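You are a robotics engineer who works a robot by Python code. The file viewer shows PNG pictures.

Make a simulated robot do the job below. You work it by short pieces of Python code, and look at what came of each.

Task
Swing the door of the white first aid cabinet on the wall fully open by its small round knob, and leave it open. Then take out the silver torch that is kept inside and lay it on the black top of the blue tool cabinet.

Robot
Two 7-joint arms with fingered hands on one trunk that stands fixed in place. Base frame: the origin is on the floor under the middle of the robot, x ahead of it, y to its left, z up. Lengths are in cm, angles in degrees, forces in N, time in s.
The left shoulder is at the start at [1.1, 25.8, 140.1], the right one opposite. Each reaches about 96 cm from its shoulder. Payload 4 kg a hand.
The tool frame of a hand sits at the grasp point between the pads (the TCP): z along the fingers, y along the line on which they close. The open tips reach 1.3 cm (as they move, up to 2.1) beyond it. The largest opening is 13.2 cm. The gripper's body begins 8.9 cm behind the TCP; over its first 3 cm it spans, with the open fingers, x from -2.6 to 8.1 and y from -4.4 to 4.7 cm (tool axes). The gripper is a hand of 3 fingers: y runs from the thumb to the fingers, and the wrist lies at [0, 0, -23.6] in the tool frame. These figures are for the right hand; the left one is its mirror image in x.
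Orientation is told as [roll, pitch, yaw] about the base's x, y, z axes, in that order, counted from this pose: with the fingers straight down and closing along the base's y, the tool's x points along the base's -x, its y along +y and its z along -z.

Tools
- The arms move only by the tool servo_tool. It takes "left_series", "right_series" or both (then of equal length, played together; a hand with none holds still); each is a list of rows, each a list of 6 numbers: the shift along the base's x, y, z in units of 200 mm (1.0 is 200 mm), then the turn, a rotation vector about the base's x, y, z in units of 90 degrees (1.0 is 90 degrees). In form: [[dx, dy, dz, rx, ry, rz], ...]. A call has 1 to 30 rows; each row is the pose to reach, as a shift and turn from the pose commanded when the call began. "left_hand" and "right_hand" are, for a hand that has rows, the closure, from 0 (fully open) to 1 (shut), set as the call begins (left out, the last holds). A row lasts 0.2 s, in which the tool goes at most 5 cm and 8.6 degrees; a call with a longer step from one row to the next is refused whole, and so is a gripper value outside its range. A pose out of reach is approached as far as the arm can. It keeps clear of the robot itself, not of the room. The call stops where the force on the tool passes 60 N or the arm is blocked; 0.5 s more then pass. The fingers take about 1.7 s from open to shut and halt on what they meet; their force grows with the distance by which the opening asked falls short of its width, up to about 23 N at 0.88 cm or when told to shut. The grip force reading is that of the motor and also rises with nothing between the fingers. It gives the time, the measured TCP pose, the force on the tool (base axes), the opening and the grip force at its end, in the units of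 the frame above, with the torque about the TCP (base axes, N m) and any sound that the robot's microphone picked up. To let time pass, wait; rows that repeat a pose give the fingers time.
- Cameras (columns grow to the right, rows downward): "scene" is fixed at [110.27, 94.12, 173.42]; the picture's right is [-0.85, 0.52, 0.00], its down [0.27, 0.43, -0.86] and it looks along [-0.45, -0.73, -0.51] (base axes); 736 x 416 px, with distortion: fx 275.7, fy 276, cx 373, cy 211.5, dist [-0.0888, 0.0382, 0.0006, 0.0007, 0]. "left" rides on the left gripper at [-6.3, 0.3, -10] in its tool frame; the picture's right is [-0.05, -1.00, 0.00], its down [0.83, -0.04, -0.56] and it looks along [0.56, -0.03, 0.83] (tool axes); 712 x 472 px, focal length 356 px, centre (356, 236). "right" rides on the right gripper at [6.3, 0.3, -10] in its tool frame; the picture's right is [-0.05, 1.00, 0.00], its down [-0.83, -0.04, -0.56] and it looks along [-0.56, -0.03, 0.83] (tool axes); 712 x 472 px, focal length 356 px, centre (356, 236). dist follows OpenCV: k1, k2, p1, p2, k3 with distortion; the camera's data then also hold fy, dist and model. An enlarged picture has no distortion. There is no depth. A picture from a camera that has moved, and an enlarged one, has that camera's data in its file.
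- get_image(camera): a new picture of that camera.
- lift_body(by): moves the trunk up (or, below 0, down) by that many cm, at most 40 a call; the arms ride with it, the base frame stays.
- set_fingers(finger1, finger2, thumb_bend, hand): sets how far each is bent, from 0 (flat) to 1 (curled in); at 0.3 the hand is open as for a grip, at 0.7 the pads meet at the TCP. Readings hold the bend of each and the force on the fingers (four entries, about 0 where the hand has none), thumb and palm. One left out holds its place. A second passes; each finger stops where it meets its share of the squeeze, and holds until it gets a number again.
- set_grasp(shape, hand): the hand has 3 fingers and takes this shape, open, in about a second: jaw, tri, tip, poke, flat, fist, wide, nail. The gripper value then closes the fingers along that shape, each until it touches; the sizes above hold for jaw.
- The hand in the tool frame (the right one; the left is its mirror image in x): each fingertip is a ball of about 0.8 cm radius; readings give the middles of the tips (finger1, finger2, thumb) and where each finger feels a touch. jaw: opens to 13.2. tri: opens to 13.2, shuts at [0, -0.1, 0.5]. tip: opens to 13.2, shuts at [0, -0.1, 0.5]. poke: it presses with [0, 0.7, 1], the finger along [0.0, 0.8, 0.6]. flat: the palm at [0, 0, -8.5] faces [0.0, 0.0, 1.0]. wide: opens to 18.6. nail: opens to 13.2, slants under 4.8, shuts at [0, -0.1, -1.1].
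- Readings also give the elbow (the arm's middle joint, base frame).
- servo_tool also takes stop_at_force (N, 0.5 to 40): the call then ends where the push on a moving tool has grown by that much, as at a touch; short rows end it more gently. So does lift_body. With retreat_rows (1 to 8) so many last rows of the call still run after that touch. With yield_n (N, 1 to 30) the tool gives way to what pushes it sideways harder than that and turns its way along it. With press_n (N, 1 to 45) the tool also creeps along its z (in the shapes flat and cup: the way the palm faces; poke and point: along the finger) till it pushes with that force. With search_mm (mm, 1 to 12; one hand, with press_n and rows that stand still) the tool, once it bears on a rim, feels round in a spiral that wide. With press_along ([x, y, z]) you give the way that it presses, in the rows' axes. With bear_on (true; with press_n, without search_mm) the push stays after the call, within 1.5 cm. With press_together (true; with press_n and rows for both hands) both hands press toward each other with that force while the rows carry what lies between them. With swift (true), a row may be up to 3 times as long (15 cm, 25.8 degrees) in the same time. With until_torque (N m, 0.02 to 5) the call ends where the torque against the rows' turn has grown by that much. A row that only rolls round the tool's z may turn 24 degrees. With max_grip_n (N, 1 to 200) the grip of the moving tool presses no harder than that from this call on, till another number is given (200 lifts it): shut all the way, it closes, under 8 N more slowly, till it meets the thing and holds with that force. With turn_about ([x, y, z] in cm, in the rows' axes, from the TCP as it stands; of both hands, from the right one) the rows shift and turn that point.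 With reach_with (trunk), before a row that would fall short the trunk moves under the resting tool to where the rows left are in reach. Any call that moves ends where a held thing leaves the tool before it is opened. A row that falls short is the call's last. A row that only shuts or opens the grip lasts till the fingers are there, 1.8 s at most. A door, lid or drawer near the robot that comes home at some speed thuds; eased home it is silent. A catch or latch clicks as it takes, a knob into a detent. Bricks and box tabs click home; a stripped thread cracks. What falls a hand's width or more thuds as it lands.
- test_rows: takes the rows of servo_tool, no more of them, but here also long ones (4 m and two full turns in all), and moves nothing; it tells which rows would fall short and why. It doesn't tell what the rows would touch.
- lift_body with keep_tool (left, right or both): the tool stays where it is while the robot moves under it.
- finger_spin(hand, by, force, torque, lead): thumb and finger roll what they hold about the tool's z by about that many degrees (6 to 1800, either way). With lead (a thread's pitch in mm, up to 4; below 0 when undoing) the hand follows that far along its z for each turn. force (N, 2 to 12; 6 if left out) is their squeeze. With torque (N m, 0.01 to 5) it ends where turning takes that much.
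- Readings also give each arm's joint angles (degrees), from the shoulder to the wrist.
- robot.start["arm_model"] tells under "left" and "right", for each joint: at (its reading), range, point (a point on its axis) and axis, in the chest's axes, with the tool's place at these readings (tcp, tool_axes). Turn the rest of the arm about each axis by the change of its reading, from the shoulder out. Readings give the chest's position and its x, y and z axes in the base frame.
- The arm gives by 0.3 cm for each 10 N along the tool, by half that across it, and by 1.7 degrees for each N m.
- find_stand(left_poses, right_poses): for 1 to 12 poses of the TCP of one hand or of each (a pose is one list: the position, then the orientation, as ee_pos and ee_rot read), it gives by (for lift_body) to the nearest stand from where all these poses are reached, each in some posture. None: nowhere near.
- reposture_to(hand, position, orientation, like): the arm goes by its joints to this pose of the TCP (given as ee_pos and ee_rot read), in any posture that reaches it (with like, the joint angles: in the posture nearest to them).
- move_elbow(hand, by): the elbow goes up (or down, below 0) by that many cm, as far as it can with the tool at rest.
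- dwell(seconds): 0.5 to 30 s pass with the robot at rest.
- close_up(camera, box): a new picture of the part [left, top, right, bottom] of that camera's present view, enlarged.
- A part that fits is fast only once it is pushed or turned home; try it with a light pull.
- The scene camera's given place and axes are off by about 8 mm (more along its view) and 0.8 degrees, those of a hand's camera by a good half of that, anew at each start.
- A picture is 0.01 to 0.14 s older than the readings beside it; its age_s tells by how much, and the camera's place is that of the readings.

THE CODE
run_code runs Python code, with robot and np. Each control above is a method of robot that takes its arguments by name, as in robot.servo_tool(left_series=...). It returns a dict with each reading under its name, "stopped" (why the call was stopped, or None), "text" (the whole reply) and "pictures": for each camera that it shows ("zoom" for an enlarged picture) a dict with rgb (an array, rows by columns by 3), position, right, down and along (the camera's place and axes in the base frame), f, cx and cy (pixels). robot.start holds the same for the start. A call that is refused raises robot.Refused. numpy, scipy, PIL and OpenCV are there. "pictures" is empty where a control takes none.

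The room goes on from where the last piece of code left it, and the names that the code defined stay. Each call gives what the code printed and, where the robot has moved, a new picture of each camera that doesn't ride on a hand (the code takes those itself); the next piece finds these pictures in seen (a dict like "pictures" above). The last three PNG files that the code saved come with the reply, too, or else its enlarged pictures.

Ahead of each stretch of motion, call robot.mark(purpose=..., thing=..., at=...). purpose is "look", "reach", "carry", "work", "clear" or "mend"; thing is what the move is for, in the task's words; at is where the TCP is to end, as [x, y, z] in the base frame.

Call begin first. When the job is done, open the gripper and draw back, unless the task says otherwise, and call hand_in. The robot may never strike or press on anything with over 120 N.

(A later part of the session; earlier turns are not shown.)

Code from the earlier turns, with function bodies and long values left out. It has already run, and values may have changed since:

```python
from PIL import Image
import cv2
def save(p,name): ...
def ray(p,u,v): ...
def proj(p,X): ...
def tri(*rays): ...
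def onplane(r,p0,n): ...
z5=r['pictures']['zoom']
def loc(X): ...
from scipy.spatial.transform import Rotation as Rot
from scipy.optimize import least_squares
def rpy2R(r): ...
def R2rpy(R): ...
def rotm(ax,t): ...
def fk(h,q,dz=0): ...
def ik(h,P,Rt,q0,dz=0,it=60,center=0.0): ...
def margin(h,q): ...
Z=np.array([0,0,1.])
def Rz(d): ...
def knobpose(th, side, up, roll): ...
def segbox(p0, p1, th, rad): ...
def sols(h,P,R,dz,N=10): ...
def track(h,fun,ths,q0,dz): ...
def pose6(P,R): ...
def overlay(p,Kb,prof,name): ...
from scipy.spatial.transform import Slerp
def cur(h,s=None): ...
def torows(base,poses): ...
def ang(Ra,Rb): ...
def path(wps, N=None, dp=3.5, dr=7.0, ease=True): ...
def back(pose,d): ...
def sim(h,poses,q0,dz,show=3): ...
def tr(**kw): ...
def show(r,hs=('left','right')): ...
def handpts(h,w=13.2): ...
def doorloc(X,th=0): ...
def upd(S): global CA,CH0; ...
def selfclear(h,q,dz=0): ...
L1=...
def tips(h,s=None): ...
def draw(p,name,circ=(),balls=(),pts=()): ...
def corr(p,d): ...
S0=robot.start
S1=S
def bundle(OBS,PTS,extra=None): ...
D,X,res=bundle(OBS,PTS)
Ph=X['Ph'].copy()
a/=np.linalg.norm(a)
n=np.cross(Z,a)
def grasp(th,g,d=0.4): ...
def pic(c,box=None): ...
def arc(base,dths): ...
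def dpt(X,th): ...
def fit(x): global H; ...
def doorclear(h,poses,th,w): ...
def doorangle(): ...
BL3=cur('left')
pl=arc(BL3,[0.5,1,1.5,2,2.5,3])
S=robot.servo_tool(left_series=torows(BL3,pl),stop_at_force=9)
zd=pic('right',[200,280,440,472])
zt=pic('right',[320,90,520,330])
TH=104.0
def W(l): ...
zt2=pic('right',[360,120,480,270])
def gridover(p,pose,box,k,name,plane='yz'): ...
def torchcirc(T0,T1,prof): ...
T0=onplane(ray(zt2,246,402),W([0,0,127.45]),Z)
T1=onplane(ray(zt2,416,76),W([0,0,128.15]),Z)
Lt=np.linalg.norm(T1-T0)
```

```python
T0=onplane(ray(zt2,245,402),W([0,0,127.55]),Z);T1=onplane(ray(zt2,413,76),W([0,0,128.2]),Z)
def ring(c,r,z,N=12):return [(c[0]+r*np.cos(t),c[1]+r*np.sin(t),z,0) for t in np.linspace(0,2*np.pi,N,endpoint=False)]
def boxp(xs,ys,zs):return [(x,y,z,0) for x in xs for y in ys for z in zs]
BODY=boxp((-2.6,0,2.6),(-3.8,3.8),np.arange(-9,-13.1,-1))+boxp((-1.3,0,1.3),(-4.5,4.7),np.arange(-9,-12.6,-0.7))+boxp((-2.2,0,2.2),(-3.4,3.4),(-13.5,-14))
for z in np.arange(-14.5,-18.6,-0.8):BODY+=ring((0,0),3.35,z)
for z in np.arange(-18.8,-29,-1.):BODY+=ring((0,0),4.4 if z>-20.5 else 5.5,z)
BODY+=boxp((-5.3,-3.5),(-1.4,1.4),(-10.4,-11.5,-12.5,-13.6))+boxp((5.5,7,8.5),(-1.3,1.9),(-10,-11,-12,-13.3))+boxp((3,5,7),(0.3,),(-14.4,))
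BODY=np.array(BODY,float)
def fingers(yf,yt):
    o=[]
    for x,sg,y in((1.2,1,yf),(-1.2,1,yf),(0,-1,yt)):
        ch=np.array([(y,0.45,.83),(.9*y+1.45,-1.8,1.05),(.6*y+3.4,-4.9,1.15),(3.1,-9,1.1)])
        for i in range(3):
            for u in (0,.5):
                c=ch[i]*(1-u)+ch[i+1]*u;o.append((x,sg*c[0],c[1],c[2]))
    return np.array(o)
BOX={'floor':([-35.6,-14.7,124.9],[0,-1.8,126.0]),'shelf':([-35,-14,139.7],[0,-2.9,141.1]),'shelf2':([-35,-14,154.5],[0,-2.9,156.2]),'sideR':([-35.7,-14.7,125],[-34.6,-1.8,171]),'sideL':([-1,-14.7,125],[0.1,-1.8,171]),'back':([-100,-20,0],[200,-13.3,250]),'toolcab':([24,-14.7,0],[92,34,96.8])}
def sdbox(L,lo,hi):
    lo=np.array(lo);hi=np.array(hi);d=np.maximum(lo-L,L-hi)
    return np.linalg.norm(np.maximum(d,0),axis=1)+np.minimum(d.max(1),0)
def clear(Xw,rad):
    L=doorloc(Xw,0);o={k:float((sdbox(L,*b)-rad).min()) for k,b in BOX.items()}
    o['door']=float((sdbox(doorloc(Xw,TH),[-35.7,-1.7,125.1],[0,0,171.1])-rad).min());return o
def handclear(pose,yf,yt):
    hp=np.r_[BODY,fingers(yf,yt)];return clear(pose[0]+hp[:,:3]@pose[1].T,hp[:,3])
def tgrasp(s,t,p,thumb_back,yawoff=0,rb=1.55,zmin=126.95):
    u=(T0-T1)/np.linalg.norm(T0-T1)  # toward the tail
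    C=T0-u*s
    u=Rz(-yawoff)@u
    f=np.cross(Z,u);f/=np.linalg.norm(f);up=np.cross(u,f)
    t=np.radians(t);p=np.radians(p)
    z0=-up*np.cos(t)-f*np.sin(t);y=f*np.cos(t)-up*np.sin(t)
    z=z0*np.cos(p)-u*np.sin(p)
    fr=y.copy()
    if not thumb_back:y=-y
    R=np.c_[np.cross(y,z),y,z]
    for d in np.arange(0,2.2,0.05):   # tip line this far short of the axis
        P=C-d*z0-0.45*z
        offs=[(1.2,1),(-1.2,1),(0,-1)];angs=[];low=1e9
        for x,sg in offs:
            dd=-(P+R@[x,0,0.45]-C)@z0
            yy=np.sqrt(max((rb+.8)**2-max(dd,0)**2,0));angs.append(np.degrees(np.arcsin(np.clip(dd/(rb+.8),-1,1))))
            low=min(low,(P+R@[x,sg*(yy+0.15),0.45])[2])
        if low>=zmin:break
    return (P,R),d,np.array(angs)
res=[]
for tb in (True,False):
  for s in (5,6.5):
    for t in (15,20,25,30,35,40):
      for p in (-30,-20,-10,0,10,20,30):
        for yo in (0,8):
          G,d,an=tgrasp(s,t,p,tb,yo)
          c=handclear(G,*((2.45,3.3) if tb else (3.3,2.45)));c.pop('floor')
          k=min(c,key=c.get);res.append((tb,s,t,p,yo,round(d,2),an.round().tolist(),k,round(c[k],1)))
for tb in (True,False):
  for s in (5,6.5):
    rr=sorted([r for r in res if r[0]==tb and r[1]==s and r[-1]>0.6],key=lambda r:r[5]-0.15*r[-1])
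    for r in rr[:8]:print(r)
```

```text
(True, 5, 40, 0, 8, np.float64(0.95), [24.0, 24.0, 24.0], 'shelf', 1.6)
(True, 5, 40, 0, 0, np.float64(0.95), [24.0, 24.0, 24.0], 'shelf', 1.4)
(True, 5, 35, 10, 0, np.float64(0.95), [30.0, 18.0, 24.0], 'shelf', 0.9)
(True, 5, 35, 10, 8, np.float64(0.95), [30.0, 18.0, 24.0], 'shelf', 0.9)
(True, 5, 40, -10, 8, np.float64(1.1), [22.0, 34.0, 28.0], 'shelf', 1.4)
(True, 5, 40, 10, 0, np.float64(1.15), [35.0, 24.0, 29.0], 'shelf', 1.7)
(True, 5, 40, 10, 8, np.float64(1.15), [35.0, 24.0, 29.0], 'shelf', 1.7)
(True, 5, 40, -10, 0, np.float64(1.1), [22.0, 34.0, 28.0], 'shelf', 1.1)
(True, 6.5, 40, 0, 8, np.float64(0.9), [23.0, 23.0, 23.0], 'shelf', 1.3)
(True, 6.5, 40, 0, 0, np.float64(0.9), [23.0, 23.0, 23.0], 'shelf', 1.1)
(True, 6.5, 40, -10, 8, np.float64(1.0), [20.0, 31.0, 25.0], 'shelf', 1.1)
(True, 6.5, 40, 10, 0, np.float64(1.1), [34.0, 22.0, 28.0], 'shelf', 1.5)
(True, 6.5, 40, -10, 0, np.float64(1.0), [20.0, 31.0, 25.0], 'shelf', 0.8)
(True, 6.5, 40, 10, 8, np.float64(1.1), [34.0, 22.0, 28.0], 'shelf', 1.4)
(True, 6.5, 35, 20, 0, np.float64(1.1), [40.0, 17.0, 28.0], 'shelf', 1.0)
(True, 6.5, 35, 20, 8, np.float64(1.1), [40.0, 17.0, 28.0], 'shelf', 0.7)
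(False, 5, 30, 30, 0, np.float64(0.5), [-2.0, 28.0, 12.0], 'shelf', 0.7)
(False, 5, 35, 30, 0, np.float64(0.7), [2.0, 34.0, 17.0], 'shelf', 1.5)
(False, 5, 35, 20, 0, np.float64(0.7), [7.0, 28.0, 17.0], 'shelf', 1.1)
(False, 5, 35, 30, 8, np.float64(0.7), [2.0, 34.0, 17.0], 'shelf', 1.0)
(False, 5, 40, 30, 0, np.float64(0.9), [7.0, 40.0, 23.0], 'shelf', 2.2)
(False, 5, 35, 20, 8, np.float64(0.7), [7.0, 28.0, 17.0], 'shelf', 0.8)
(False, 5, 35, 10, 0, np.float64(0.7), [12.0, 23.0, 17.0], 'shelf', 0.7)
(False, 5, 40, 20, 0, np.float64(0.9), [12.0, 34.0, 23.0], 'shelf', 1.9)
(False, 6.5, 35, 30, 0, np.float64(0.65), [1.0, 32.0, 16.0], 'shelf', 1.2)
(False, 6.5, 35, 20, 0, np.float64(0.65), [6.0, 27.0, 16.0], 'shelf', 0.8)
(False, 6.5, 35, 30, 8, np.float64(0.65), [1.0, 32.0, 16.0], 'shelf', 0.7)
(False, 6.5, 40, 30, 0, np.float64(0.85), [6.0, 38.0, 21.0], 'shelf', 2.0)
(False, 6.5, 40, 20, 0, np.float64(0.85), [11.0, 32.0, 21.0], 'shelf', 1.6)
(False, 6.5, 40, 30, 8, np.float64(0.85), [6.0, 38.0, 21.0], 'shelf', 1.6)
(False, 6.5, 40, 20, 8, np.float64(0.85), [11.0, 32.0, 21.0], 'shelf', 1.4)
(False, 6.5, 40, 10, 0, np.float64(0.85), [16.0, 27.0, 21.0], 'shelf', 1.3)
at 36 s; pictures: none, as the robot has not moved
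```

```python
def armpts(h,q):
    p,R,pts,_=fk(h,q,0);s=np.linspace(0,1,14)[:,None]
    return np.r_[pts[3]+(pts[5]-pts[3])*s,pts[1]+(pts[3]-pts[1])*s],np.r_[np.linspace(7,4.5,14),np.full(14,7.)]
def sim2(poses,q0,yf=3.3,yt=3.3,every=2,torch=None):
    q=np.array(q0,float)
    for i,(P,R) in enumerate(poses):
        q,e=ik('right',P,R,q,0,it=22,center=0.02)
        if i%every==0 or i==len(poses)-1:
            c=handclear((P,R),yf,yt);k=min(c,key=c.get);ca=clear(*armpts('right',q));ka=min(ca,key=ca.get);pts=fk('right',q,0)[2]
            tt=''
            if torch is not None:
                ct=clear(P+torch[:,:3]@R.T,torch[:,3]);kt=min(ct,key=ct.get);tt='torch %s %.1f'%(kt,ct[kt])
            print(i,P.round(),q.round(),'el',pts[3].round(),'e%.1f'%e,'hand %s %.1f'%(k,c[k]),'arm %s %.1f'%(ka,ca[ka]),'self%.0f'%selfclear('right',q),tt)
    return q
G,d,an=tgrasp(5.8,37,2,True,3);print(G[0],loc(G[0]),d,an,handclear(G,2.4,3.3))
PV=(G[0]+8*n+3*Z,G[1])
pr=path([cur('right'),(W([-27,13,137]),Slerp([0,1],Rot.from_matrix([cur('right')[1],G[1]]))(0.7).as_matrix()),PV],dp=3)
q=sim2(pr,S['right_joint angles'])
pin=path([PV,(G[0]+2*n+2.6*Z,G[1]),back(G,1.5),G],dp=1.5);q=sim2(pin,q,2.4,3.6,1)
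def torchpts(G):
    ax=(T1-T0)/np.linalg.norm(T1-T0);Lt=np.linalg.norm(T1-T0)
    return np.array([np.r_[G[1].T@(T0+ax*s-G[0]),r] for s,r in [(0.5,1.55),(4,1.55),(8,1.6),(12,2.2),(Lt-0.7,2.2)]])
TP=torchpts(G)
u=(T0-T1)/np.linalg.norm(T0-T1)
def about(R,ax,deg):return rotm(ax,np.radians(deg))@R
Rflat=about(G[1],u,-25); print('flat z',Rflat[:,2],G[1][:,2])
PL=(W([41,17,99]),Rz(55)@G[1])
wp=[G,(G[0]+Z*0.9+0.8*n,G[1]),(G[0]+Z*1.5+9*n,G[1]),(W([-19,13,119]),Rz(15)@Rflat),(W([-10,15,106]),Rz(35)@Rflat),(W([15,17,105]),Rz(55)@Rflat),(W([36,17,104]),Rz(55)@about(G[1],u,-8)),PL]
pc=path(wp,dp=4);q=sim2(pc,q,2.3,2.3,2,TP)
```

```text
[ 42.88 -54.92 128.83] [-21.35  -4.27 128.83] 0.8500000000000001 [22.3  20.11 21.2 ] {'floor': 0.11332475141479226, 'shelf': 0.8353792002150707, 'shelf2': 9.011794925277789, 'sideR': 4.808210374607476, 'sideL': 15.76615563996109, 'back': 5.349453186925004, 'toolcab': 52.96729404322927, 'door': 14.978785208657353}
0 [ 14. -50. 146.] [113. 129. -15. 129. -82. 100.   1.] el [-16. -53. 120.] e0.0 hand sideR 19.7 arm door 29.3 self20 
2 [ 18. -48. 143.] [102. 131. -13. 132. -80. 100.  15.] el [-18. -52. 124.] e0.0 hand sideR 17.9 arm door 29.3 self20 
4 [ 22. -47. 140.] [ 89. 130. -12. 132. -79.  99.  28.] el [-17. -52. 129.] e0.0 hand sideR 15.9 arm door 29.3 self20 
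6 [ 27. -47. 137.] [ 75. 129. -11. 129. -78.  96.  39.] el [-14. -53. 134.] e0.0 hand shelf 12.6 arm sideR 28.6 self20 
8 [ 32. -47. 134.] [ 63. 127. -11. 125. -79.  92.  45.] el [-11. -53. 137.] e0.0 hand shelf 9.0 arm shelf2 23.8 self20 
10 [ 36. -49. 132.] [ 52. 124. -10. 119. -80.  89.  47.] el [ -7. -54. 139.] e0.0 hand shelf 5.1 arm shelf2 18.1 self21 
11 [ 37. -49. 132.] [ 49. 124.  -9. 117. -80.  89.  48.] el [ -6. -54. 139.] e0.0 hand shelf 4.2 arm shelf2 16.8 self21 
0 [ 38. -50. 132.] [ 48. 124.  -9. 116. -80.  88.  47.] el [ -6. -54. 140.] e0.0 hand shelf 3.4 arm shelf2 16.1 self21 
1 [ 39. -51. 132.] [ 47. 124.  -9. 115. -80.  87.  46.] el [ -6. -54. 140.] e0.0 hand shelf 2.3 arm shelf2 15.0 self21 
2 [ 39. -51. 132.] [ 45. 123.  -9. 113. -81.  86.  45.] el [ -5. -55. 140.] e0.0 hand shelf 1.0 arm shelf2 13.6 self21 
3 [ 40. -52. 132.] [ 44. 123.  -9. 111. -82.  85.  44.] el [ -4. -55. 140.] e0.0 hand shelf 0.0 arm shelf2 12.5 self21 
4 [ 41. -53. 132.] [ 42. 123.  -9. 110. -82.  84.  43.] el [ -4. -55. 140.] e0.0 hand shelf -0.2 arm shelf2 11.5 self21 
5 [ 42. -54. 131.] [ 41. 122.  -9. 109. -83.  83.  43.] el [ -4. -55. 140.] e0.0 hand shelf 0.0 arm shelf2 10.7 self21 
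6 [ 42. -54. 130.] [ 42. 122. -11. 109. -84.  82.  43.] el [ -4. -55. 140.] e0.0 hand shelf 0.5 arm shelf2 10.4 self21 
7 [ 43. -55. 129.] [ 41. 121. -12. 109. -85.  81.  43.] el [ -3. -55. 140.] e0.0 hand floor 0.5 arm shelf2 10.2 self22 
8 [ 43. -55. 129.] [ 41. 121. -12. 109. -85.  81.  43.] el [ -3. -55. 139.] e0.0 hand floor 0.1 arm shelf 10.0 self22 
flat z [ 0.71 -0.53 -0.47] [ 0.46 -0.39 -0.8 ]
0 [ 42. -54. 130.] [ 42. 122. -11. 110. -84.  82.  43.] el [ -4. -55. 140.] e0.0 hand shelf 1.1 arm shelf2 10.7 self21 torch floor 0.8
2 [ 37. -49. 130.] [ 51. 126. -12. 120. -79.  86.  48.] el [ -7. -54. 140.] e0.0 hand shelf 5.6 arm shelf2 17.4 self21 torch floor 2.5
4 [ 34. -45. 127.] [ 72. 127. -26. 137. -84.  79.  51.] el [-13. -54. 134.] e0.0 hand floor 8.4 arm shelf 24.3 self19 torch floor 4.5
6 [ 32. -42. 121.] [ 88. 129. -45. 144. -90.  70.  44.] el [-15. -54. 129.] e5.2 hand floor 12.1 arm sideR 24.6 self17 torch floor 7.8
8 [ 33. -38. 114.] [ 53. 147. -52. 144. -84.  18.  30.] el [-15. -46. 143.] e8.8 hand floor 16.6 arm floor 19.3 self16 torch floor 12.9
10 [ 36. -35. 107.] [ 126.  147. -123.  144. -108.   39.   -7.] el [-18. -47. 109.] e7.4 hand door 18.0 arm floor 21.4 self16 torch floor 18.4
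12 [ 40. -30. 106.] [ 148.  147. -140.  144. -122.   53.   -3.] el [-11. -46. 101.] e6.2 hand door 14.9 arm floor 21.5 self16 torch back 18.7
14 [ 45. -24. 105.] [ 150.   90. -147.  144. -139.   49.   59.] el [  7. -60. 123.] e3.7 hand door 12.2 arm door 14.4 self14 torch door 17.8
16 [ 51. -17. 105.] [  72.   73.  -70.  141. -151.   59.   64.] el [ 17. -57. 120.] e0.0 hand door 9.0 arm sideR 9.6 self14 torch toolcab 10.9
18 [ 56. -11. 105.] [  75.   57.  -71.  128. -147.   62.   57.] el [ 24. -53. 117.] e0.0 hand door 3.5 arm door 4.5 self18 torch toolcab 5.9
20 [ 62.  -5. 105.] [  80.   42.  -73.  111. -140.   66.   51.] el [ 31. -46. 117.] e0.0 hand door 0.8 arm door 1.5 self18 torch toolcab 5.1
22 [ 67.  -0. 104.] [  84.   28.  -76.   92. -134.   67.   45.] el [ 35. -39. 118.] e0.0 hand toolcab 4.5 arm door -0.1 self15 torch toolcab 4.5
24 [ 71.   4. 100.] [  86.   16.  -79.   72. -128.   66.   38.] el [ 37. -32. 119.] e0.0 hand toolcab 0.9 arm door 0.2 self12 torch toolcab 0.7
25 [72.  4. 99.] [  86.   13.  -80.   67. -126.   65.   37.] el [ 38. -31. 119.] e0.0 hand toolcab -0.5 arm door 0.4 self12 torch toolcab -0.8
at 36 s; pictures: none, as the robot has not moved
```

```python
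nn=Rz(-TH)@n
P0,R0l=cur('left')
wl=[(P0,R0l),(P0+4.5*nn+[0,1,0],Rz(3)@R0l),(np.array([44.,5,144.5]),Rz(25)@R0l),(np.array([37.,18,146]),Rz(58)@R0l)]
pl=path(wl,dp=3.2)
print(len(pl),doorclear('left',pl,TH,6.6))
PV=(G[0]+7*n+1.5*Z,G[1])
pr=path([cur('right'),(W([-27,13,137]),Slerp([0,1],Rot.from_matrix([cur('right')[1],G[1]]))(0.7).as_matrix()),PV],N=len(pl))
t=tr(left_series=torows(cur('left'),pl),right_series=torows(cur('right'),pr));print(t,handclear(PV,4.1,4.1))
print(max(np.linalg.norm(b[0]-a_[0]) for a_,b in zip(pr[:-1],pr[1:])),max(ang(b[1],a_[1]) for a_,b in zip(pr[:-1],pr[1:])))
if 'every row' in t:
    robot.mark(purpose='clear',thing='knob of the first aid cabinet door',at=[float(x) for x in wl[-1][0]])
    S=robot.servo_tool(left_series=[[0,0,0,0,0,0]],left_hand=0.5);show(S,['left'])
    wl[0]=cur('left');pl=path(wl,N=len(pr))
    robot.mark(purpose='reach',thing='silver torch',at=[float(x) for x in PV[0]])
    S=robot.servo_tool(left_series=torows(cur('left'),pl),right_series=torows(cur('right'),pr));show(S);upd(S)
    R9=pic('right');Lt=np.linalg.norm(T1-T0)
    edges=[W([k,-1.8,126]) for k in range(-34,0,3)]+[W([k,-13.3,126]) for k in range(-34,0,3)]+[W([k,-2.9,139.7]) for k in range(-34,0,3)]
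    draw(R9,'a.png',torchcirc(T0,T1,[(0,1.55),(3,1.55),(5.8,1.55),(9,1.55),(Lt-4,2.2),(Lt,2.2)]),pts=edges);save(R9,'b.png')
    L9=pic('left');save(L9,'c.png')
```

```text
12 [1.8, 4.3, 5.9, 7.3, 9.3, 11.7, 13.8, 15.9, 18.0, 20.2, 22.0, 22.9]
left hand would fall short: row 10, 11, 12 (row 10: joint 1, 5 at its end (1 is at the shoulder); short by 0.6 cm and 1.0 degrees; another posture of the arm reaches the last pose; with reach_with the robot looks for a place from which the rows are in reach) {'floor': 5.6910570806113, 'shelf': 3.309796264883333, 'shelf2': 14.543231353837323, 'sideR': 9.391857112967418, 'sideL': 18.55257967825279, 'back': 11.725374834592326, 'toolcab': 53.47895917204258, 'door': 16.539935666979783}
3.0231172176311274 5.738641766580363
at 36 s; pictures: scene
```

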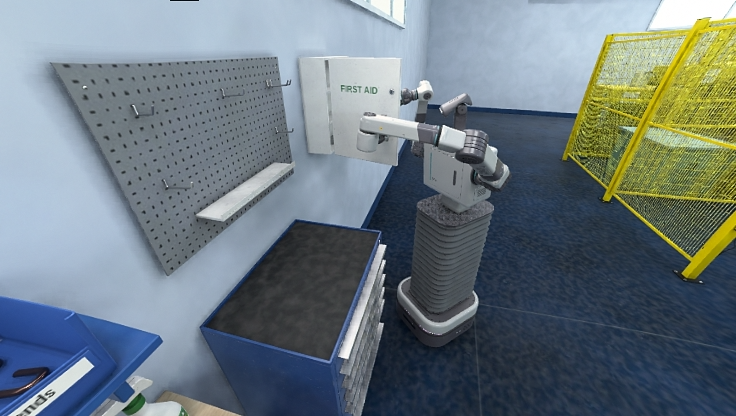

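```python
wl=[(P0,R0l),(P0+4.5*nn+[0,1,0],Rz(3)@R0l),(np.array([46.,3,144.5]),Rz(22)@R0l),(np.array([45.,14,145]),Rz(45)@R0l)]
pl=path(wl,N=12)
t=tr(left_series=torows(cur('left'),pl),right_series=torows(cur('right'),pr));print(t,doorclear('left',pl,TH,6.6))
if 'every row' in t:
    robot.mark(purpose='clear',thing='knob of the first aid cabinet door',at=[float(x) for x in wl[-1][0]])
    S=robot.servo_tool(left_series=[[0,0,0,0,0,0]],left_hand=0.5);show(S,['left'])
    wl[0]=cur('left');pl=path(wl,N=len(pr))
    robot.mark(purpose='reach',thing='silver torch',at=[float(x) for x in PV[0]])
    S=robot.servo_tool(left_series=torows(cur('left'),pl),right_series=torows(cur('right'),pr));show(S);upd(S)
    R9=pic('right');Lt=np.linalg.norm(T1-T0)
    edges=[W([k,-1.8,126]) for k in range(-34,0,3)]+[W([k,-13.3,126]) for k in range(-34,0,3)]+[W([k,-2.9,139.7]) for k in range(-34,0,3)]
    draw(R9,'a.png',torchcirc(T0,T1,[(0,1.55),(3,1.55),(5.8,1.55),(9,1.55),(Lt-4,2.2),(Lt,2.2)]),pts=edges);save(R9,'b.png')
    L9=pic('left');save(L9,'c.png')
```

```text
every row is in reach [1.5, 3.6, 5.6, 7.1, 8.7, 10.4, 12.2, 14.0, 15.9, 17.9, 19.5, 20.3]
stopped None t 38.7
left [40.52, -9.33, 143.76] [-90.4, -0.4, -52.0] F [0.3, -0.7, -0.7] M [0.01, 0.0, -0.01] w 6.64 g 0.1 q [133.6, 13.9, -111.0, 65.0, -141.5, -95.3, 96.4] el [31.35, 31.16, 143.97]
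  > left joints allow a turn about the tool's z of: [280.0, -80.0]
  > trunk travel left (down, up): [-26.9, 19.3]
stopped None t 42.3
left [45.37, 14.07, 145.02] [-89.9, -0.1, -6.4] F [0.3, -0.2, -0.8] M [-0.01, -0.03, -0.03] w 6.66 g 0.1 q [156.7, 62.3, -124.7, 99.3, -159.7, -64.6, 108.7] el [14.41, 54.52, 139.17]
right [38.16, -49.82, 130.29] [-37.2, 4.0, 54.6] F [-0.4, -0.3, 0.1] M [0.01, -0.01, 0.02] w 6.6 g 0.1 q [51.3, 118.7, -11.1, 118.2, -84.6, 90.7, 48.6] el [-5.08, -55.63, 137.15]
  > left joints allow a turn about the tool's z of: [280.0, -70.0]
  > right joints allow a turn about the tool's z of: [130.0, -220.0]
  > trunk travel left (down, up): [-26.9, 19.3]
at 42 s; pictures: scene, a.png, b.png, c.png
```

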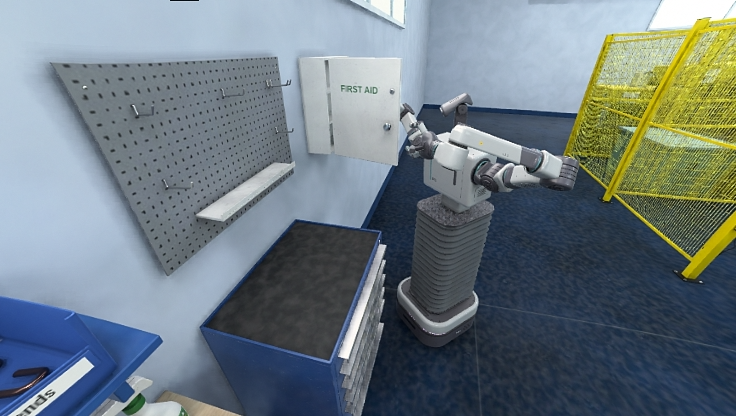

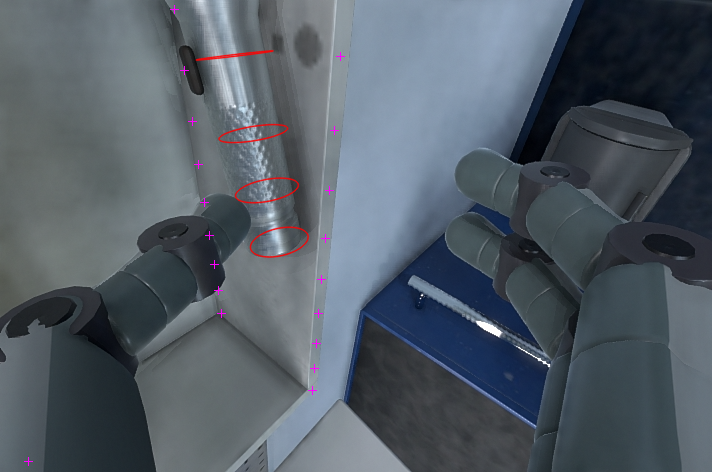

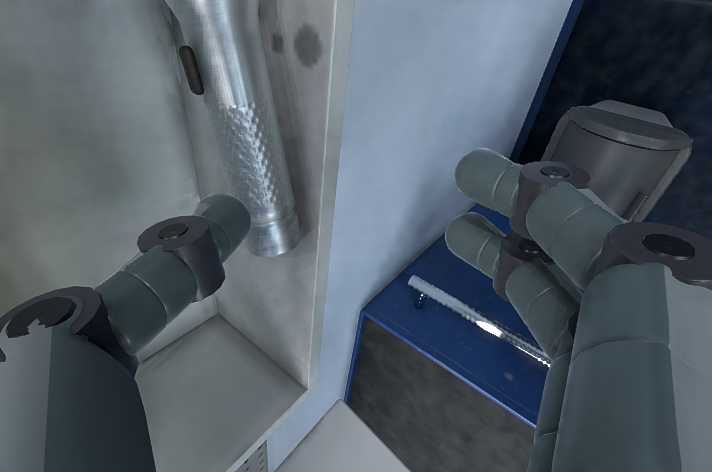

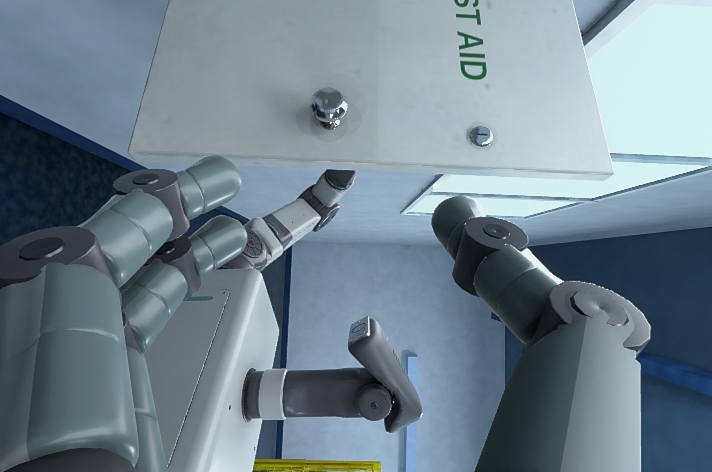

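```python
z9=pic('right',[120,0,400,280]);save(z9,'a.png')
for nm,pa,pb in [('stain',(308,47),(398,275)),('small stain',(278,43),(384,249)),('button',(190,70),(292,226))]:
    Xq,e=tri(ray(R9,*pa),ray(zt2,*pb));print(nm,loc(Xq),e)
for nm,pa,pb in [('inner front corner',(307,388),(219,440)),('inner back corner',(218,314),(206,334))]:
    Xq,e=tri(ray(R9,*pa),ray(zt,*pb));print(nm,loc(Xq),e)
sil=[(R9,205,100),(R9,219,160),(R9,246,245),(R9,272,100),(R9,286,165),(R9,296,215),(zt2,266,283),(zt2,231,360),(zt2,336,305),(zt2,296,378)]
def f(x):
    A=W([-16,x[0],x[1]]);B=W([-24,x[2],x[3]]);ax=(B-A)/np.linalg.norm(B-A);r=[]
    for p,u_,v_ in sil:
        o,d=ray(p,u_,v_);m=np.cross(d,ax);m/=np.linalg.norm(m);r.append(abs((o-A)@m)-x[4])
    return r+[(x[3]-x[1]-0.3)*0.3]
s=least_squares(f,[-4,127.6,-5.7,127.9,1.55]);print(s.x,s.fun)
for u_,v_ in [(336,0),(327,130),(317,260),(309,370)]:print(loc(onplane(ray(R9,u_,v_),W([0,0,126]),Z)))
```

```text
stain [-24.99  -3.19 126.15] [0.15, 0.15]
small stain [-24.87  -4.78 126.28] [0.16, 0.16]
button [-24.07  -5.39 130.09] [0.15, 0.15]
inner front corner [  0.24  -2.65 125.44] [0.13, 0.13]
inner back corner [ -1.09 -13.15 126.22] [0.18, 0.18]
[ -6.63 125.95  -8.66 126.29   1.65] [-0.01  0.18  0.1   0.    0.03 -0.   -0.08 -0.19  0.01 -0.04  0.01]
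[-26.79  -2.21 126.  ]
[-21.89  -2.19 126.  ]
[-14.21  -2.23 126.  ]
[ -3.27  -2.25 126.  ]
at 42 s; pictures: a.png
```

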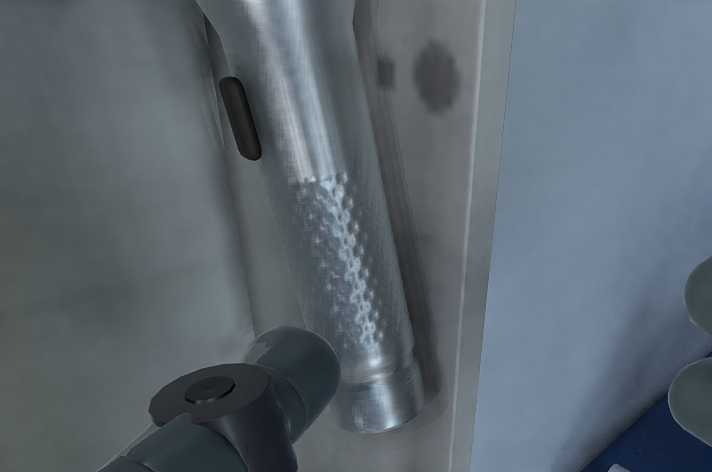

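```python
ZF=126.15
BOX['floor']=([-35.6,-14.7,124.9],[0,-1.95,ZF]);BOX['shelf']=([-35,-14,139.75],[0,-3.0,141.1])
sil=[(z9,263,165),(z9,338,400),(z9,369,130),(z9,394,250),(z9,414,345),(z9,425,400)]
def f(x):
    A=W([-16,x[0],ZF+x[2]+0.03]);B=W([-24,x[1],ZF+x[2]+0.42]);ax=(B-A)/np.linalg.norm(B-A);r=[]
    for p,u_,v_ in sil:
        o,d=ray(p,u_,v_);m=np.cross(d,ax);m/=np.linalg.norm(m);r.append(abs((o-A)@m)-x[2])
    return r
s=least_squares(f,[-4,-5.7,1.55]);print(s.x,s.fun);rb=s.x[2]
A=W([-16,s.x[0],ZF+rb+0.03]);B=W([-24,s.x[1],ZF+rb+0.42]);ax=(B-A)/np.linalg.norm(B-A)
T0=A-0.3*ax;T1=T0+15.7*ax
print('button s',[(onplane(ray(z9,u_,v_),A+Z*(rb+0.15),np.cross(ax,np.cross(Z,ax)))-T0)@ax for u_,v_ in((251,160),(229,77))],loc(onplane(ray(z9,240,118),A+Z*(rb+0.15),np.cross(ax,np.cross(Z,ax)))),loc(T0+8.3*ax))
G,d,an=tgrasp(5.6,38,2,True,1,rb,ZF+0.85);print(G[0],loc(G[0]),d,an,handclear(G,2.5,4.1))
draw(z9,'a.png',torchcirc(T0,T1,[(0,rb),(3,rb),(5.6,rb),(9,rb)]),balls=[(G[0]+G[1]@v,0.8) for v in np.array([[1.2,2.3,.45],[-1.2,2.3,.45],[0,-2.2,.45]])])
print(S['right_bend'],S['right_fingertips'])
```

```text
[-4.06 -6.13  1.37] [ 0.05 -0.05  0.03  0.01 -0.01 -0.04]
button s [np.float64(7.553471680723016), np.float64(9.385508081574345)] [-23.72  -6.69 129.45] [-23.74  -6.06 127.92]
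[ 43.17 -55.08 128.82] [-21.25  -4.59 128.82] 0.8500000000000001 [24.31 21.9  23.1 ] {'floor': -0.1415273879537312, 'shelf': 0.815034151750396, 'shelf2': 9.141205769883452, 'sideR': 4.638792093187301, 'sideL': 15.984093850840294, 'back': 4.4852736393075805, 'toolcab': 52.924919669298326, 'door': 15.19139150319927}
[0.5, 0.5, 0.5] [[1.25, 4.16, 0.49], [-1.27, 4.1, 0.58], [0.03, -4.2, 0.4]]
at 42 s; pictures: a.png
```

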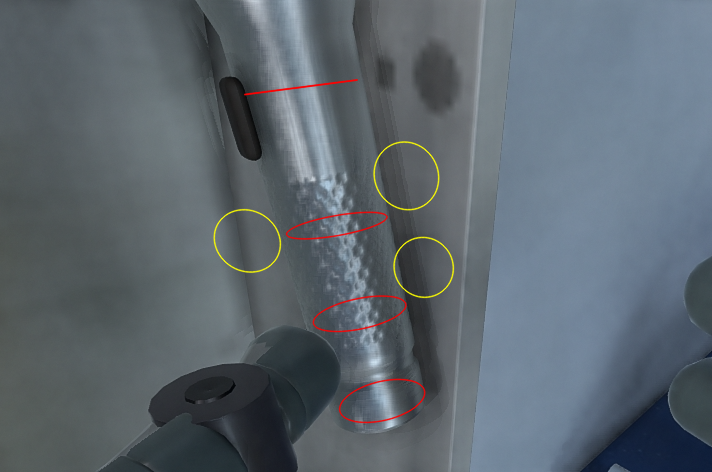

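```python
G,d,an=tgrasp(5.9,38,-2.8,True,0,rb,ZF+0.72);print(G[0],loc(G[0]),d,an,handclear(G,2.1,4.2))
print(doorloc(G[0]+np.array([[1.2,2.1,.5],[-1.2,2.1,.5],[0,-4.2,.4]])@G[1].T))
G1=(G[0]+0.5*Z+0.45*n,G[1])
pin=path([cur('right'),(G[0]+3*n+0.8*Z,G[1]),G1],dp=1.8)
print([{k:round(v,1) for k,v in handclear(p,2.1,4.2).items() if v<3} for p in pin])
robot.mark(purpose='reach',thing='silver torch',at=[float(x) for x in G[0]])
S=robot.set_fingers(hand='right',finger1=0.622,finger2=0.622);print(S['right_fingertips'],S['right_bend'])
S=robot.servo_tool(right_series=torows(cur('right'),pin),stop_at_force=5);show(S,['right']);upd(S)
print(S['right_fingertips'],S['right_finger forces'],doorloc(tips('right')))
R10=pic('right');draw(R10,'a.png',torchcirc(T0,T1,[(0,rb),(3,rb),(5.9,rb),(9,rb)]),balls=[(t,0.8) for t in tips('right')]);z10=pic('right',[200,60,500,300]);save(z10,'b.png')
```

```text
[ 43.12 -55.46 128.64] [-21.56  -4.83 128.64] 0.6000000000000001 [14.47 17.7  16.08] {'floor': 0.0009601624410590093, 'shelf': 0.5785806250120815, 'shelf2': 8.634573322958222, 'sideR': 3.264087288448076, 'sideL': 17.249370239796637, 'back': 4.197193651672329, 'toolcab': 53.19472702852309, 'door': 16.493069080211146}
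[[-23.1   -3.88 126.96]
 [-20.8   -3.21 126.94]
 [-20.55  -8.24 130.91]]
[{'shelf': 2.9}, {'shelf': 2.1}, {'floor': 2.0, 'shelf': 1.6}, {'floor': 0.8, 'shelf': 1.4}, {'floor': 0.6, 'shelf': 1.1}, {'floor': 0.5, 'shelf': 0.6}]
[[1.2, 2.2, 0.6], [-1.22, 2.17, 0.59], [0.03, -4.2, 0.4]] [0.62, 0.61, 0.5]
stopped None t 46.6
right [42.54, -55.35, 129.01] [-37.6, 1.0, 61.3] F [0.1, -0.3, -0.2] M [0.03, -0.04, -0.02] w 4.98 g 0.3 q [56.1, 114.0, -21.6, 109.4, -86.8, 82.9, 35.1] el [-3.76, -57.28, 134.58]
  > right joints allow a turn about the tool's z of: [140.0, -200.0]
  > trunk travel left (down, up): [-26.9, 19.3]
[[1.19, 2.02, 0.6], [-1.22, 2.17, 0.59], [0.03, -4.2, 0.4]] [0.1, 0.0, 0.0, 0.0, 0.1, 0.1] [[-23.4   -3.5  127.32]
 [-21.12  -2.71 127.2 ]
 [-20.88  -7.77 131.26]]
at 47 s; pictures: scene, a.png, b.png
```

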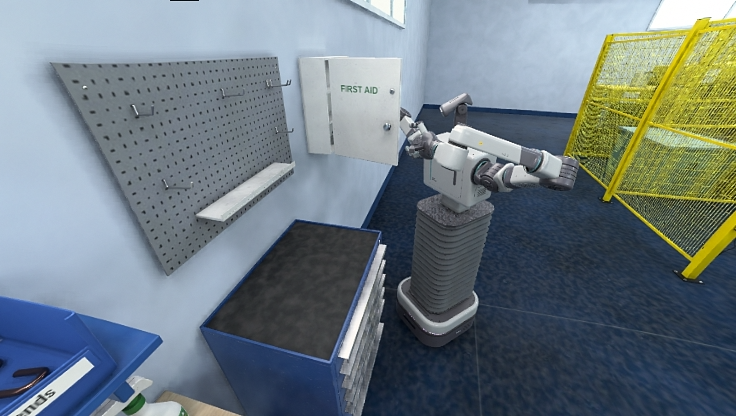

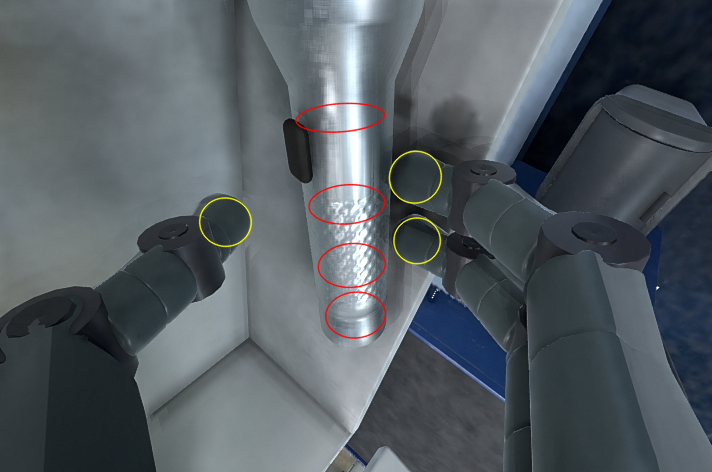

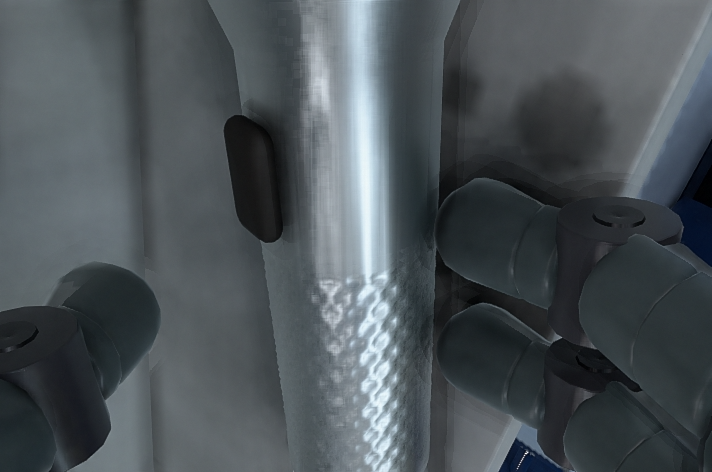

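```python
for nm,pa,pb in [('stain',(437,77),(562,118)),('button',(240,118),(252,178)),('button tail end',(251,160),(270,241))]:
    Xq,e=tri(ray(z9,*pa),ray(z10,*pb));print(nm,loc(Xq),e)
Xq,e=tri(ray(R9,218,314),ray(R10,249,338));print('back corner',loc(Xq),e)
sil=[(z9,263,165),(z9,338,400),(z9,369,130),(z9,394,250),(z9,414,345),(z9,425,400),(z10,236,70),(z10,266,270),(z10,288,460),(z10,443,80),(z10,435,280),(z10,429,460)]
def f(x):
    A=W([-16,x[0],x[1]]);B=W([-24,x[2],x[3]]);ax=(B-A)/np.linalg.norm(B-A);r=[]
    for p,u_,v_ in sil:
        o,d=ray(p,u_,v_);m=np.cross(d,ax);m/=np.linalg.norm(m);r.append(abs((o-A)@m)-x[4])
    return r
s=least_squares(f,[-4,127.6,-5.9,128,1.45]);print(s.x,s.fun)
rb=s.x[4];A=W([-16,*s.x[:2]]);B=W([-24,*s.x[2:4]]);ax=(B-A)/np.linalg.norm(B-A)
P,R=cur('right');print('axis in tool',R.T@ax,[R.T@(A+ax*k-P) for k in (4,5.5,7)])
for t_ in tips('right'):print('tip gap',np.linalg.norm(np.cross(t_-A,ax))-rb-0.8,'s',(t_-A)@ax)
print('button',R.T@(tri(ray(z9,251,160),ray(z10,270,241))[0]-P))
```

```text
stain [-25.1   -3.3  126.23] [0.01, 0.01]
button [-23.83  -6.22 129.74] [0.02, 0.02]
button tail end [-23.08  -5.65 129.92] [0.02, 0.02]
back corner [ -1.29 -13.15 126.41] [0.0, 0.0]
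[ -4.2  127.49  -5.66 128.32   1.43] [-0.1  -0.14 -0.02 -0.03 -0.03 -0.05  0.04  0.04  0.16  0.02  0.04  0.09]
axis in tool [ 0.99  0.03 -0.13] [array([-1.75, -0.21,  1.53]), array([-0.27, -0.17,  1.34]), array([ 1.22, -0.12,  1.14])]
tip gap -0.023741541628526264 s 7.103464835788259
tip gap 0.2814551139630539 s 4.72021275006399
tip gap 1.9087917716447922 s 5.795751153535478
button [ 1.52 -1.27 -0.13]
at 47 s; pictures: none, as the robot has not moved
```

```python
B=cur('right');dv=B[1][:,2]
robot.mark(purpose='reach',thing='silver torch',at=[float(x) for x in B[0]+0.4*dv])
S=robot.servo_tool(right_series=torows(B,[(B[0]+k*dv,B[1]) for k in (0.15,0.3,0.45,0.6)]),stop_at_force=2);show(S,['right'])
print(S['right_fingertips'],S['right_finger forces'],doorloc(tips('right')))
S=robot.set_fingers(hand='right',thumb_bend=0.7);show(S,['right']);print(S['right_fingertips'],S['right_finger forces'],S['right_bend'])
z11=pic('right',[200,60,500,300]);save(z11,'a.png')
```

```text
stopped stopped in row 4 (right hand): the force on the tool changed by as much as was asked; the commanded pose now lies on the row's line, as far along as the tool got t 48.1
right [42.83, -55.34, 128.55] [-37.6, 0.4, 61.3] F [-0.1, 0.1, 1.0] M [-0.01, 0.01, 0.03] w 4.96 g 0.3 q [56.4, 113.9, -22.5, 109.3, -86.7, 82.3, 35.2] el [-3.81, -57.12, 134.41]
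  > right joints allow a turn about the tool's z of: [150.0, -200.0]
  > trunk travel left (down, up): [-27.0, 19.1]
  > stopped in row 4 (right hand): the force on the tool changed by as much as was asked; the commanded pose now lies on the row's line, as far along as the tool got
[[1.24, 2.07, 0.51], [-1.19, 2.12, 0.48], [0.03, -4.2, 0.4]] [0.2, 0.3, 0.1, 0.0, 0.0, 0.0] [[-23.25  -3.61 126.89]
 [-20.93  -2.88 126.87]
 [-20.7   -7.97 130.8 ]]
stopped None t 49.4
right [42.8, -55.5, 129.12] [-38.0, 0.3, 61.3] F [2.2, -1.3, 8.2] M [0.02, -0.02, 0.0] w 2.68 g 15.3 q [56.5, 114.0, -22.2, 109.1, -86.7, 82.2, 35.0] el [-4.05, -57.18, 133.98]
  > trunk travel left (down, up): [-27.0, 19.1]
[[1.21, 2.62, 0.48], [-1.2, 2.51, 0.61], [-0.02, -1.43, 0.62]] [5.3, 6.8, 0.1, 0.0, 18.2, 0.1] [0.59, 0.59, 0.69]
at 49 s; pictures: scene, a.png
```

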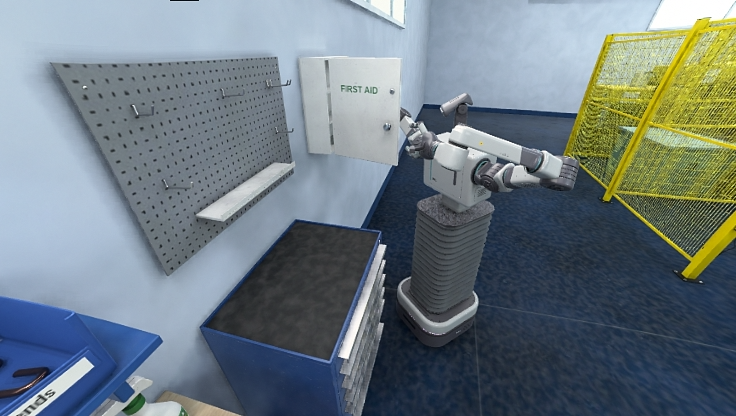

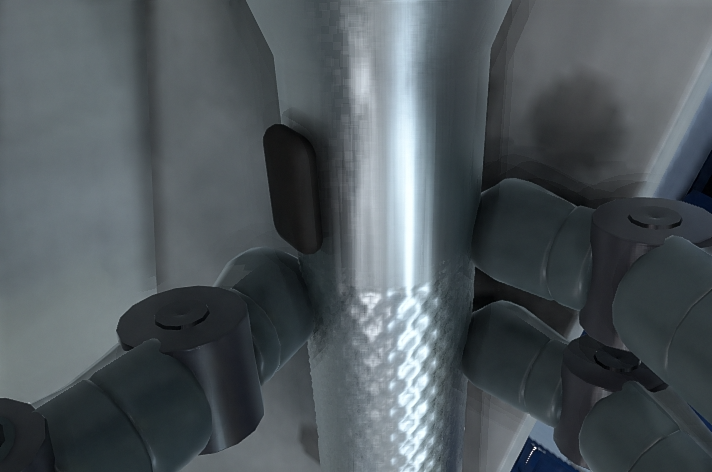

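```python
robot.mark(purpose='carry',thing='silver torch',at=[float(x) for x in cur('right')[0]+1.0*n+0.8*Z])
S=robot.servo_tool(right_series=[[0,0,0,0,0,0]],right_hand=1.0);show(S,['right']);print(S['right_fingertips'],S['right_finger forces'])
B=cur('right')
if S['right_grip_width']>2.0:
    S=robot.servo_tool(right_series=torows(B,[(B[0]+0.4*n+0.45*Z,B[1]),(B[0]+0.9*n+0.9*Z,B[1]),(B[0]+1.2*n+1.3*Z,B[1])]));show(S,['right']);print(S['right_fingertips'],S['right_finger forces'])
R12=pic('right');save(R12,'a.png');z12=pic('right',[200,60,500,300]);save(z12,'b.png')
```

```text
stopped None t 50.1
right [42.79, -55.49, 129.1] [-38.0, 0.3, 61.3] F [2.2, -0.7, 8.5] M [0.01, 0.0, -0.02] w 1.79 g 23.3 q [56.4, 113.9, -22.1, 109.1, -86.7, 82.3, 35.0] el [-3.72, -57.35, 134.36]
  > right joints allow a turn about the tool's z of: [150.0, -200.0]
  > trunk travel left (down, up): [-27.0, 19.1]
[[1.22, 2.44, 0.42], [-1.21, 2.52, 0.52], [-0.02, -1.43, 0.62]] [10.5, 11.5, 0.1, 0.1, 27.9, 0.0]
at 50 s; pictures: scene, a.png, b.png
```

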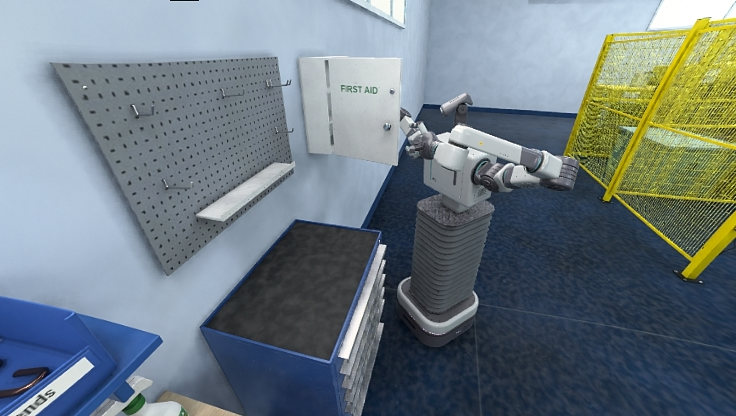

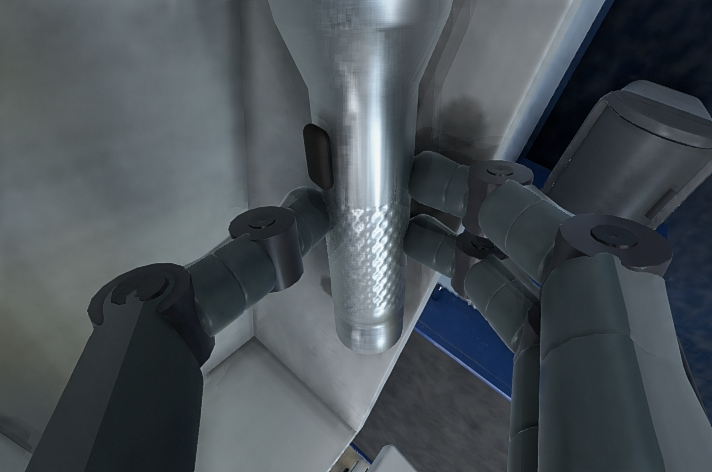

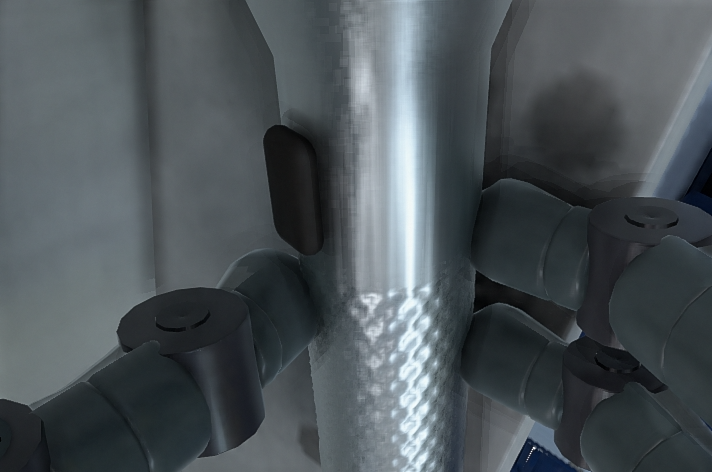

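```python
B=cur('right')
S=robot.servo_tool(right_series=torows(B,[(B[0]+0.1*n+0.6*Z,B[1]),(B[0]+0.7*n+1.2*Z,B[1]),(B[0]+1.3*n+1.8*Z,B[1])]));show(S,['right']);print(S['right_fingertips'],S['right_finger forces'],doorloc(tips('right')))
R13=pic('right');save(R13,'a.png');z13=pic('right',[200,60,500,300]);save(z13,'b.png')
```

```text
stopped None t 51.3
right [41.79, -54.7, 130.43] [-37.7, 0.3, 61.4] F [-0.7, 0.1, -2.9] M [0.06, -0.02, 0.03] w 1.91 g 22.7 q [56.0, 114.4, -19.2, 109.2, -85.2, 84.8, 35.3] el [-3.96, -57.26, 134.86]
  > right joints allow a turn about the tool's z of: [140.0, -200.0]
  > trunk travel left (down, up): [-27.0, 19.1]
[[1.16, 2.69, 0.55], [-1.19, 2.54, 0.66], [0.05, -1.17, 0.6]] [10.0, 12.4, 0.0, 0.0, 20.6, 0.0] [[-23.58  -1.96 128.36]
 [-21.27  -1.48 128.35]
 [-21.64  -4.61 130.67]]
at 51 s; pictures: scene, a.png, b.png
```

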